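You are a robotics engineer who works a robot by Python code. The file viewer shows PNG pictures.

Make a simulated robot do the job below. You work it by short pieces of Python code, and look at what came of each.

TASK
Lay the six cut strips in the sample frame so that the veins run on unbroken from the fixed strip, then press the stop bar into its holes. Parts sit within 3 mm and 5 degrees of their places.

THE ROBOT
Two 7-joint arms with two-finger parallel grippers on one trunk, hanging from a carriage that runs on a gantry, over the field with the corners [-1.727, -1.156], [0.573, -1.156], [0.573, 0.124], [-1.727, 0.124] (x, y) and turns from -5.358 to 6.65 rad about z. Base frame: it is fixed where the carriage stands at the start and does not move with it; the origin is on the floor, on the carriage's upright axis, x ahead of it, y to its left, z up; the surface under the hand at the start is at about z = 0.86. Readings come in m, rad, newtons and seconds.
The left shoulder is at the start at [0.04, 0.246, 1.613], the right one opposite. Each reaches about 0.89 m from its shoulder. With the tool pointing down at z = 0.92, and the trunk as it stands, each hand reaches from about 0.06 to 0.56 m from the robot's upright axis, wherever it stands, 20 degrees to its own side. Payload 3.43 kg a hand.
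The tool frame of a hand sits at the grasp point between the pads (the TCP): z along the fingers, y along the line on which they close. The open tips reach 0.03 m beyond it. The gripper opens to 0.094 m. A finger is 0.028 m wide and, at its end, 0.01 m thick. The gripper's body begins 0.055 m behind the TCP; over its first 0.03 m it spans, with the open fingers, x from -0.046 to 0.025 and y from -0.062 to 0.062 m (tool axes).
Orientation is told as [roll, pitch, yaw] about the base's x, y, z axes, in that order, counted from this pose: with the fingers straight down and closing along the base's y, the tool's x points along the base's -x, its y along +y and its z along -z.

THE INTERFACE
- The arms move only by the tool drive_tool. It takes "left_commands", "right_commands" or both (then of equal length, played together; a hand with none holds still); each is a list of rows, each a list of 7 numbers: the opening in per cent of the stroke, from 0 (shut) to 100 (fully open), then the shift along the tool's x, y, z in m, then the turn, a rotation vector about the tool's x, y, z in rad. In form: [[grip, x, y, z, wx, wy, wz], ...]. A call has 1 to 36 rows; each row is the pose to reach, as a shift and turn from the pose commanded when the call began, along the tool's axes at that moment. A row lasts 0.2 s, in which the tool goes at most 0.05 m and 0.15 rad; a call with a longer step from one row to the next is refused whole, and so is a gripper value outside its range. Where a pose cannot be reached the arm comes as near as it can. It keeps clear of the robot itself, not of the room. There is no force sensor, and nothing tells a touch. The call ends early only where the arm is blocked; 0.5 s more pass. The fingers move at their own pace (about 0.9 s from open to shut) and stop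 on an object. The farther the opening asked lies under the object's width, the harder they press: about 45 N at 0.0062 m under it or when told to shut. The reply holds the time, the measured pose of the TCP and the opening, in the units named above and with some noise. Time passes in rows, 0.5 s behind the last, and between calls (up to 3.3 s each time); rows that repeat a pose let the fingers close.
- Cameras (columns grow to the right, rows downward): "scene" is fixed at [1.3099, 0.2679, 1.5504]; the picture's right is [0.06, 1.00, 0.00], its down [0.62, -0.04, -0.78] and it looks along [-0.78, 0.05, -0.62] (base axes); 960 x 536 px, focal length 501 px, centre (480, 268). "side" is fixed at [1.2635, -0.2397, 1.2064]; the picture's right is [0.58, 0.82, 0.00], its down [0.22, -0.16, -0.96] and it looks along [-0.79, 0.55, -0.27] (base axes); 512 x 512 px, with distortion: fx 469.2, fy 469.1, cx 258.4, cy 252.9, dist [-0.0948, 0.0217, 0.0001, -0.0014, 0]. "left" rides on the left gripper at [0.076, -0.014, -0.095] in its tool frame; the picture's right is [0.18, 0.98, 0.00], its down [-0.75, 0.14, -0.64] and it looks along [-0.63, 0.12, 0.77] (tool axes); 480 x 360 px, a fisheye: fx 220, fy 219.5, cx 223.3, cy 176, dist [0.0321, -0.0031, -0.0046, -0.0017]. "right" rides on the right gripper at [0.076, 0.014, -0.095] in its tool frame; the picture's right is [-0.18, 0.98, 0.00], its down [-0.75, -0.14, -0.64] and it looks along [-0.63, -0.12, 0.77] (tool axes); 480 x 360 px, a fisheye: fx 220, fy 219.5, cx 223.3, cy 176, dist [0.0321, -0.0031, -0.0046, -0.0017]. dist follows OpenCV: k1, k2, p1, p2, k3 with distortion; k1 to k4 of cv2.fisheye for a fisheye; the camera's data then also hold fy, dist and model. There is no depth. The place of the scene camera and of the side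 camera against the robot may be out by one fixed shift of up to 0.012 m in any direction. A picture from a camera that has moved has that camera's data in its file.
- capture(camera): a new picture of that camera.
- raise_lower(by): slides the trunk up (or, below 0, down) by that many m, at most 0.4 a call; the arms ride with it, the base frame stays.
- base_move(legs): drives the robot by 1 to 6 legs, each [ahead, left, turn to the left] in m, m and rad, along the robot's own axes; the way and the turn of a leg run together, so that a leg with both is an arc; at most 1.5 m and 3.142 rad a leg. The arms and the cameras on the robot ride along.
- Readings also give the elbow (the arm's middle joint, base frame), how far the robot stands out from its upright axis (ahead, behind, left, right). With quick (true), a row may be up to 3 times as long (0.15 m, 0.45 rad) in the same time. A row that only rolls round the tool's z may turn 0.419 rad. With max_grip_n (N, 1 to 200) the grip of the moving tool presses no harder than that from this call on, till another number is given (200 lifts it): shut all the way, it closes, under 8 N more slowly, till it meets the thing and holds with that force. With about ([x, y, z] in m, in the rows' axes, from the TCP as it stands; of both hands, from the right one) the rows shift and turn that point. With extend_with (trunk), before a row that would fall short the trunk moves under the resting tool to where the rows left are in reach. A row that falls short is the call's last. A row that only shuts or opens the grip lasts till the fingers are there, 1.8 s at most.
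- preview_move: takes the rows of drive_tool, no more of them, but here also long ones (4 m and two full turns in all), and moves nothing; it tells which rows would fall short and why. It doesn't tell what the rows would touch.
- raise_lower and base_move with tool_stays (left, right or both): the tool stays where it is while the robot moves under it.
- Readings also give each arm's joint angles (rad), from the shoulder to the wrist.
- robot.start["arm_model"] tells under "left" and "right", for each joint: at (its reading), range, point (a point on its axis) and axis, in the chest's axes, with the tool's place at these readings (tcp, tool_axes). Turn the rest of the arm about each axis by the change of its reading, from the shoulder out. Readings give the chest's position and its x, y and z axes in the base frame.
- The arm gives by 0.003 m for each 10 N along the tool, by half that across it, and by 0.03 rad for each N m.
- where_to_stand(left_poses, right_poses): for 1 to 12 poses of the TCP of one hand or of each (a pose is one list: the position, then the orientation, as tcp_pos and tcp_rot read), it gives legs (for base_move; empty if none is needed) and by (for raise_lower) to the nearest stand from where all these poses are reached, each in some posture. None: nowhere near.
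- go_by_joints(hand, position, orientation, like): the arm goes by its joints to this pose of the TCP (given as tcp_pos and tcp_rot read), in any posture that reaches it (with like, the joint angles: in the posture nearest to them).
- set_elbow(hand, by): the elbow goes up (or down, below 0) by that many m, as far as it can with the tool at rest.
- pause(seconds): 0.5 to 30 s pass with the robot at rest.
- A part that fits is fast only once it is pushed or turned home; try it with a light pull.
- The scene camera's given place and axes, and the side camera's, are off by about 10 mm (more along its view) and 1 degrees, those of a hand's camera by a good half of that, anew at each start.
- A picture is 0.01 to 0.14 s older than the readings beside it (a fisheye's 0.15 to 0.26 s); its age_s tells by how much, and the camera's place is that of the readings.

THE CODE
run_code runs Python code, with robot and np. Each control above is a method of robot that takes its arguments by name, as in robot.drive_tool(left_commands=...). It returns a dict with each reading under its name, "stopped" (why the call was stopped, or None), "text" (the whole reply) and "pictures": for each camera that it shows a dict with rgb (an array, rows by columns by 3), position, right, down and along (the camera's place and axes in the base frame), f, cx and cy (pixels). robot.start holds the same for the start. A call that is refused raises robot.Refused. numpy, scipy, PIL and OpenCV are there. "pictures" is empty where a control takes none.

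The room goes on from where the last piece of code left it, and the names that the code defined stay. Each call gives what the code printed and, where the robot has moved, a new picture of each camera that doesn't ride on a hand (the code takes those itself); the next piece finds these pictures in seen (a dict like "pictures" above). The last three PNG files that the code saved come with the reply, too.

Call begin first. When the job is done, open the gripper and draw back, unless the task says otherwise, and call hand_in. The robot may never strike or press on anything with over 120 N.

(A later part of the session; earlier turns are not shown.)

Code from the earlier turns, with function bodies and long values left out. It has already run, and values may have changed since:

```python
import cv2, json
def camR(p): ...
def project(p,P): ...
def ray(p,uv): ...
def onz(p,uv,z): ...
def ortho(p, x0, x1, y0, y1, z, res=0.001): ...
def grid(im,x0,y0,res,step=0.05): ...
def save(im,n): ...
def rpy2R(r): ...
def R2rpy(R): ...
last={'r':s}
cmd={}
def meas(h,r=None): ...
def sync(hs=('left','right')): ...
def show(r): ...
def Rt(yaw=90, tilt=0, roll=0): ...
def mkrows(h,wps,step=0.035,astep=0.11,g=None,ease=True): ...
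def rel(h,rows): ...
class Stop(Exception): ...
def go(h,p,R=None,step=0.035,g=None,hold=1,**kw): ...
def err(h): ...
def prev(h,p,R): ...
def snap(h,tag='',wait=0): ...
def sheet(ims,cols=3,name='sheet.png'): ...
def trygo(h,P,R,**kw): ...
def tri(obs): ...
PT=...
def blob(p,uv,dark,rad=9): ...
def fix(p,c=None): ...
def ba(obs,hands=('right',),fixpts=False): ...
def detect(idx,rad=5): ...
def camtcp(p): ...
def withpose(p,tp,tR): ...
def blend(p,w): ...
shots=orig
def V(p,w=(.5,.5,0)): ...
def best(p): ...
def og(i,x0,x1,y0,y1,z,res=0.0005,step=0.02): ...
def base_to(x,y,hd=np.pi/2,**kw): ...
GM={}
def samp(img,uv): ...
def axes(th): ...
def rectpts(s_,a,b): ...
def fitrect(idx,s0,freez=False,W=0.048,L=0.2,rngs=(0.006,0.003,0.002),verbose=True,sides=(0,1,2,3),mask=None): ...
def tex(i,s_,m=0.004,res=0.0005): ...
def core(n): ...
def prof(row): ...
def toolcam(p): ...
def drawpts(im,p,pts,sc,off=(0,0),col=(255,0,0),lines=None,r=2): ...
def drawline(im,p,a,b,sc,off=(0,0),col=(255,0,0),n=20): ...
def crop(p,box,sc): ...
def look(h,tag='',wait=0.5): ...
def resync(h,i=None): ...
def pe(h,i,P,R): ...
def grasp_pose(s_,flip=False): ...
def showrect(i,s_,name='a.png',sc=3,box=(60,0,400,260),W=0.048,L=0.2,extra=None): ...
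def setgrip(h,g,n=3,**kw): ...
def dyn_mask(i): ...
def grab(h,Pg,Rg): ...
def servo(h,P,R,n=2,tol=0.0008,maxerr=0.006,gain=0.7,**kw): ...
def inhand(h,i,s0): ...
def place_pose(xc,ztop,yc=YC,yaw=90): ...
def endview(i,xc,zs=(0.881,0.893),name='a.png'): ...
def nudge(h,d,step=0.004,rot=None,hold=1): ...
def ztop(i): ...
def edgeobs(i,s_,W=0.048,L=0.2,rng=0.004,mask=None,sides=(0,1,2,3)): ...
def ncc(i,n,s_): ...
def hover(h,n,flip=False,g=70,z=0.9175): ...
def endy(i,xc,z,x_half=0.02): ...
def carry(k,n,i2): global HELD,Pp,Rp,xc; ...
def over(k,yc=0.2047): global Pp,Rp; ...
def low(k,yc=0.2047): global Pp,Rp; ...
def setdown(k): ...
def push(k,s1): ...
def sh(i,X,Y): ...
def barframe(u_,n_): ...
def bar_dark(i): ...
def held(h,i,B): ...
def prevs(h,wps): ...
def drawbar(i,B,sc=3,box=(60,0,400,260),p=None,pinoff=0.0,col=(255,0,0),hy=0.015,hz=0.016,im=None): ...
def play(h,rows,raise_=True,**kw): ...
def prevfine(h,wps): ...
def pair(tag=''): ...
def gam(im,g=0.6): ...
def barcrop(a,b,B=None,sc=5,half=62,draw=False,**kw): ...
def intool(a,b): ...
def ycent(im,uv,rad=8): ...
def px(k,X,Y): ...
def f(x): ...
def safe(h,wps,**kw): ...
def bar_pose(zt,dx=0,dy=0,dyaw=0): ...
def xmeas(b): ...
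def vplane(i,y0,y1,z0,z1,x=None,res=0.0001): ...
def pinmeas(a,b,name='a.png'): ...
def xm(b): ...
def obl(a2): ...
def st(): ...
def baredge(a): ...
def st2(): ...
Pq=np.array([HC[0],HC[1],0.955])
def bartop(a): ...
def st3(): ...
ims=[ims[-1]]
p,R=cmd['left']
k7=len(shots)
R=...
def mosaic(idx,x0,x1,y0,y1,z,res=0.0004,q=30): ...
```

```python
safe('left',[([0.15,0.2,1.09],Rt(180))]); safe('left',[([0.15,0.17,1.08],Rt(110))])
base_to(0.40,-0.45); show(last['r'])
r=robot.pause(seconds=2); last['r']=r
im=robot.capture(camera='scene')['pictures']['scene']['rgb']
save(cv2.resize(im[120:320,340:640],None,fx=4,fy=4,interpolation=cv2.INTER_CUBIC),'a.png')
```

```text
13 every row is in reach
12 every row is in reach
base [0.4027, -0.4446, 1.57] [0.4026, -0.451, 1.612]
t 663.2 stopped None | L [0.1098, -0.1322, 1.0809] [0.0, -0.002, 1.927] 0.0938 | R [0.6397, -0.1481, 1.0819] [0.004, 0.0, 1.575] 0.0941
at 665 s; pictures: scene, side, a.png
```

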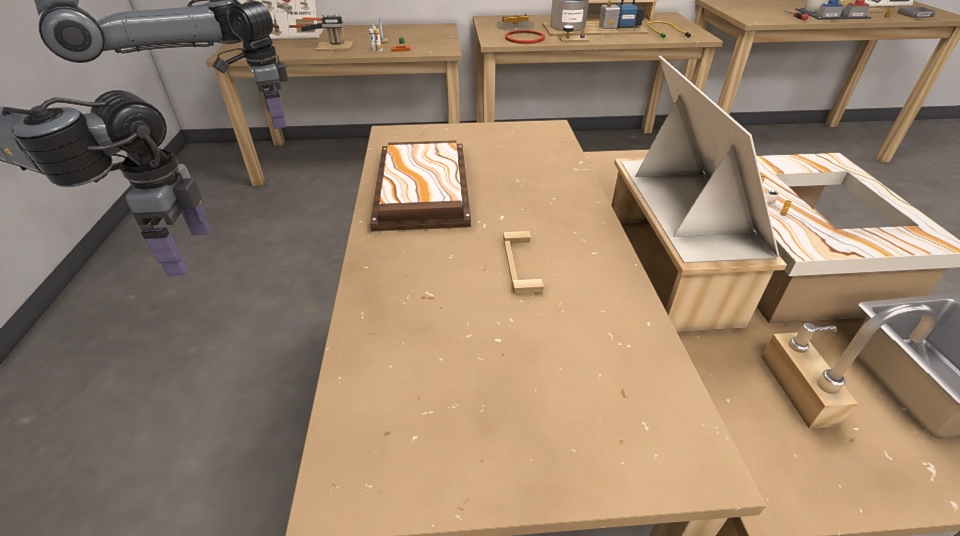

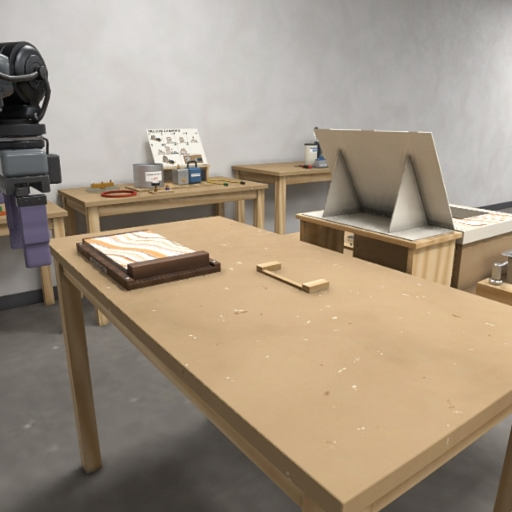

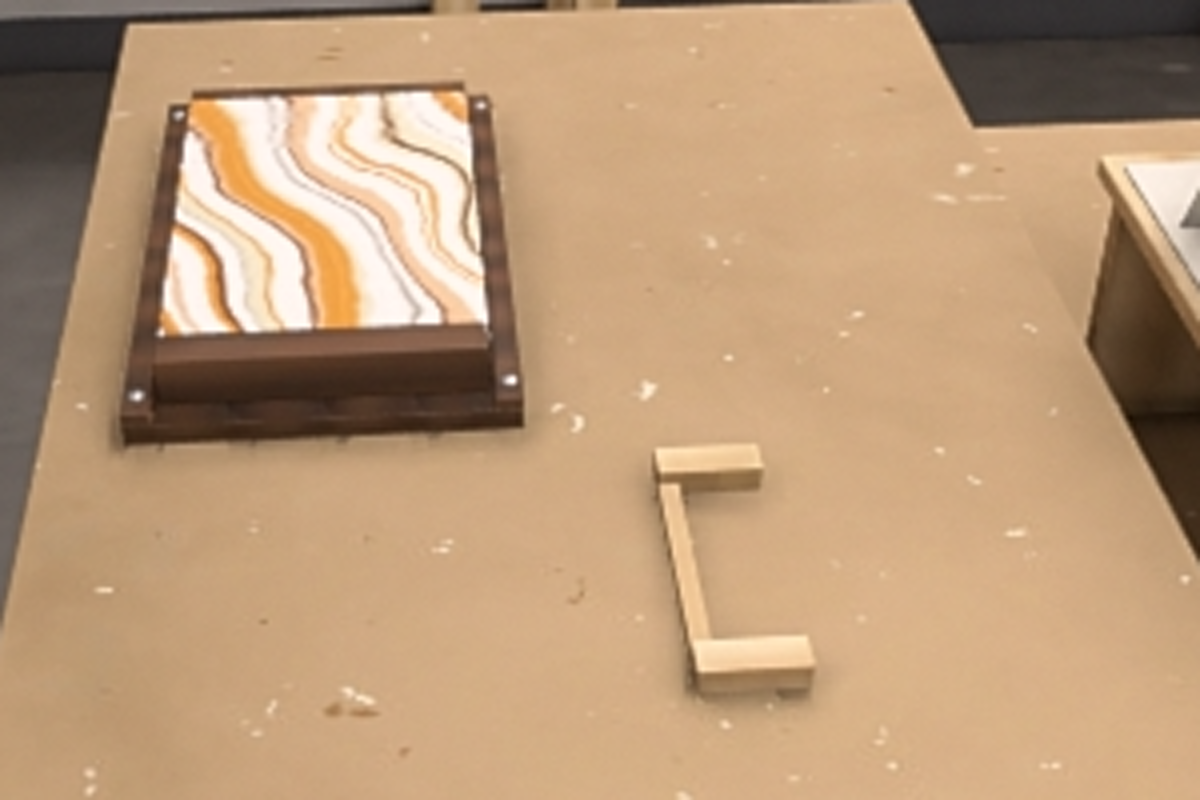

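Request:
hand_in()

```text
Handed in.
```

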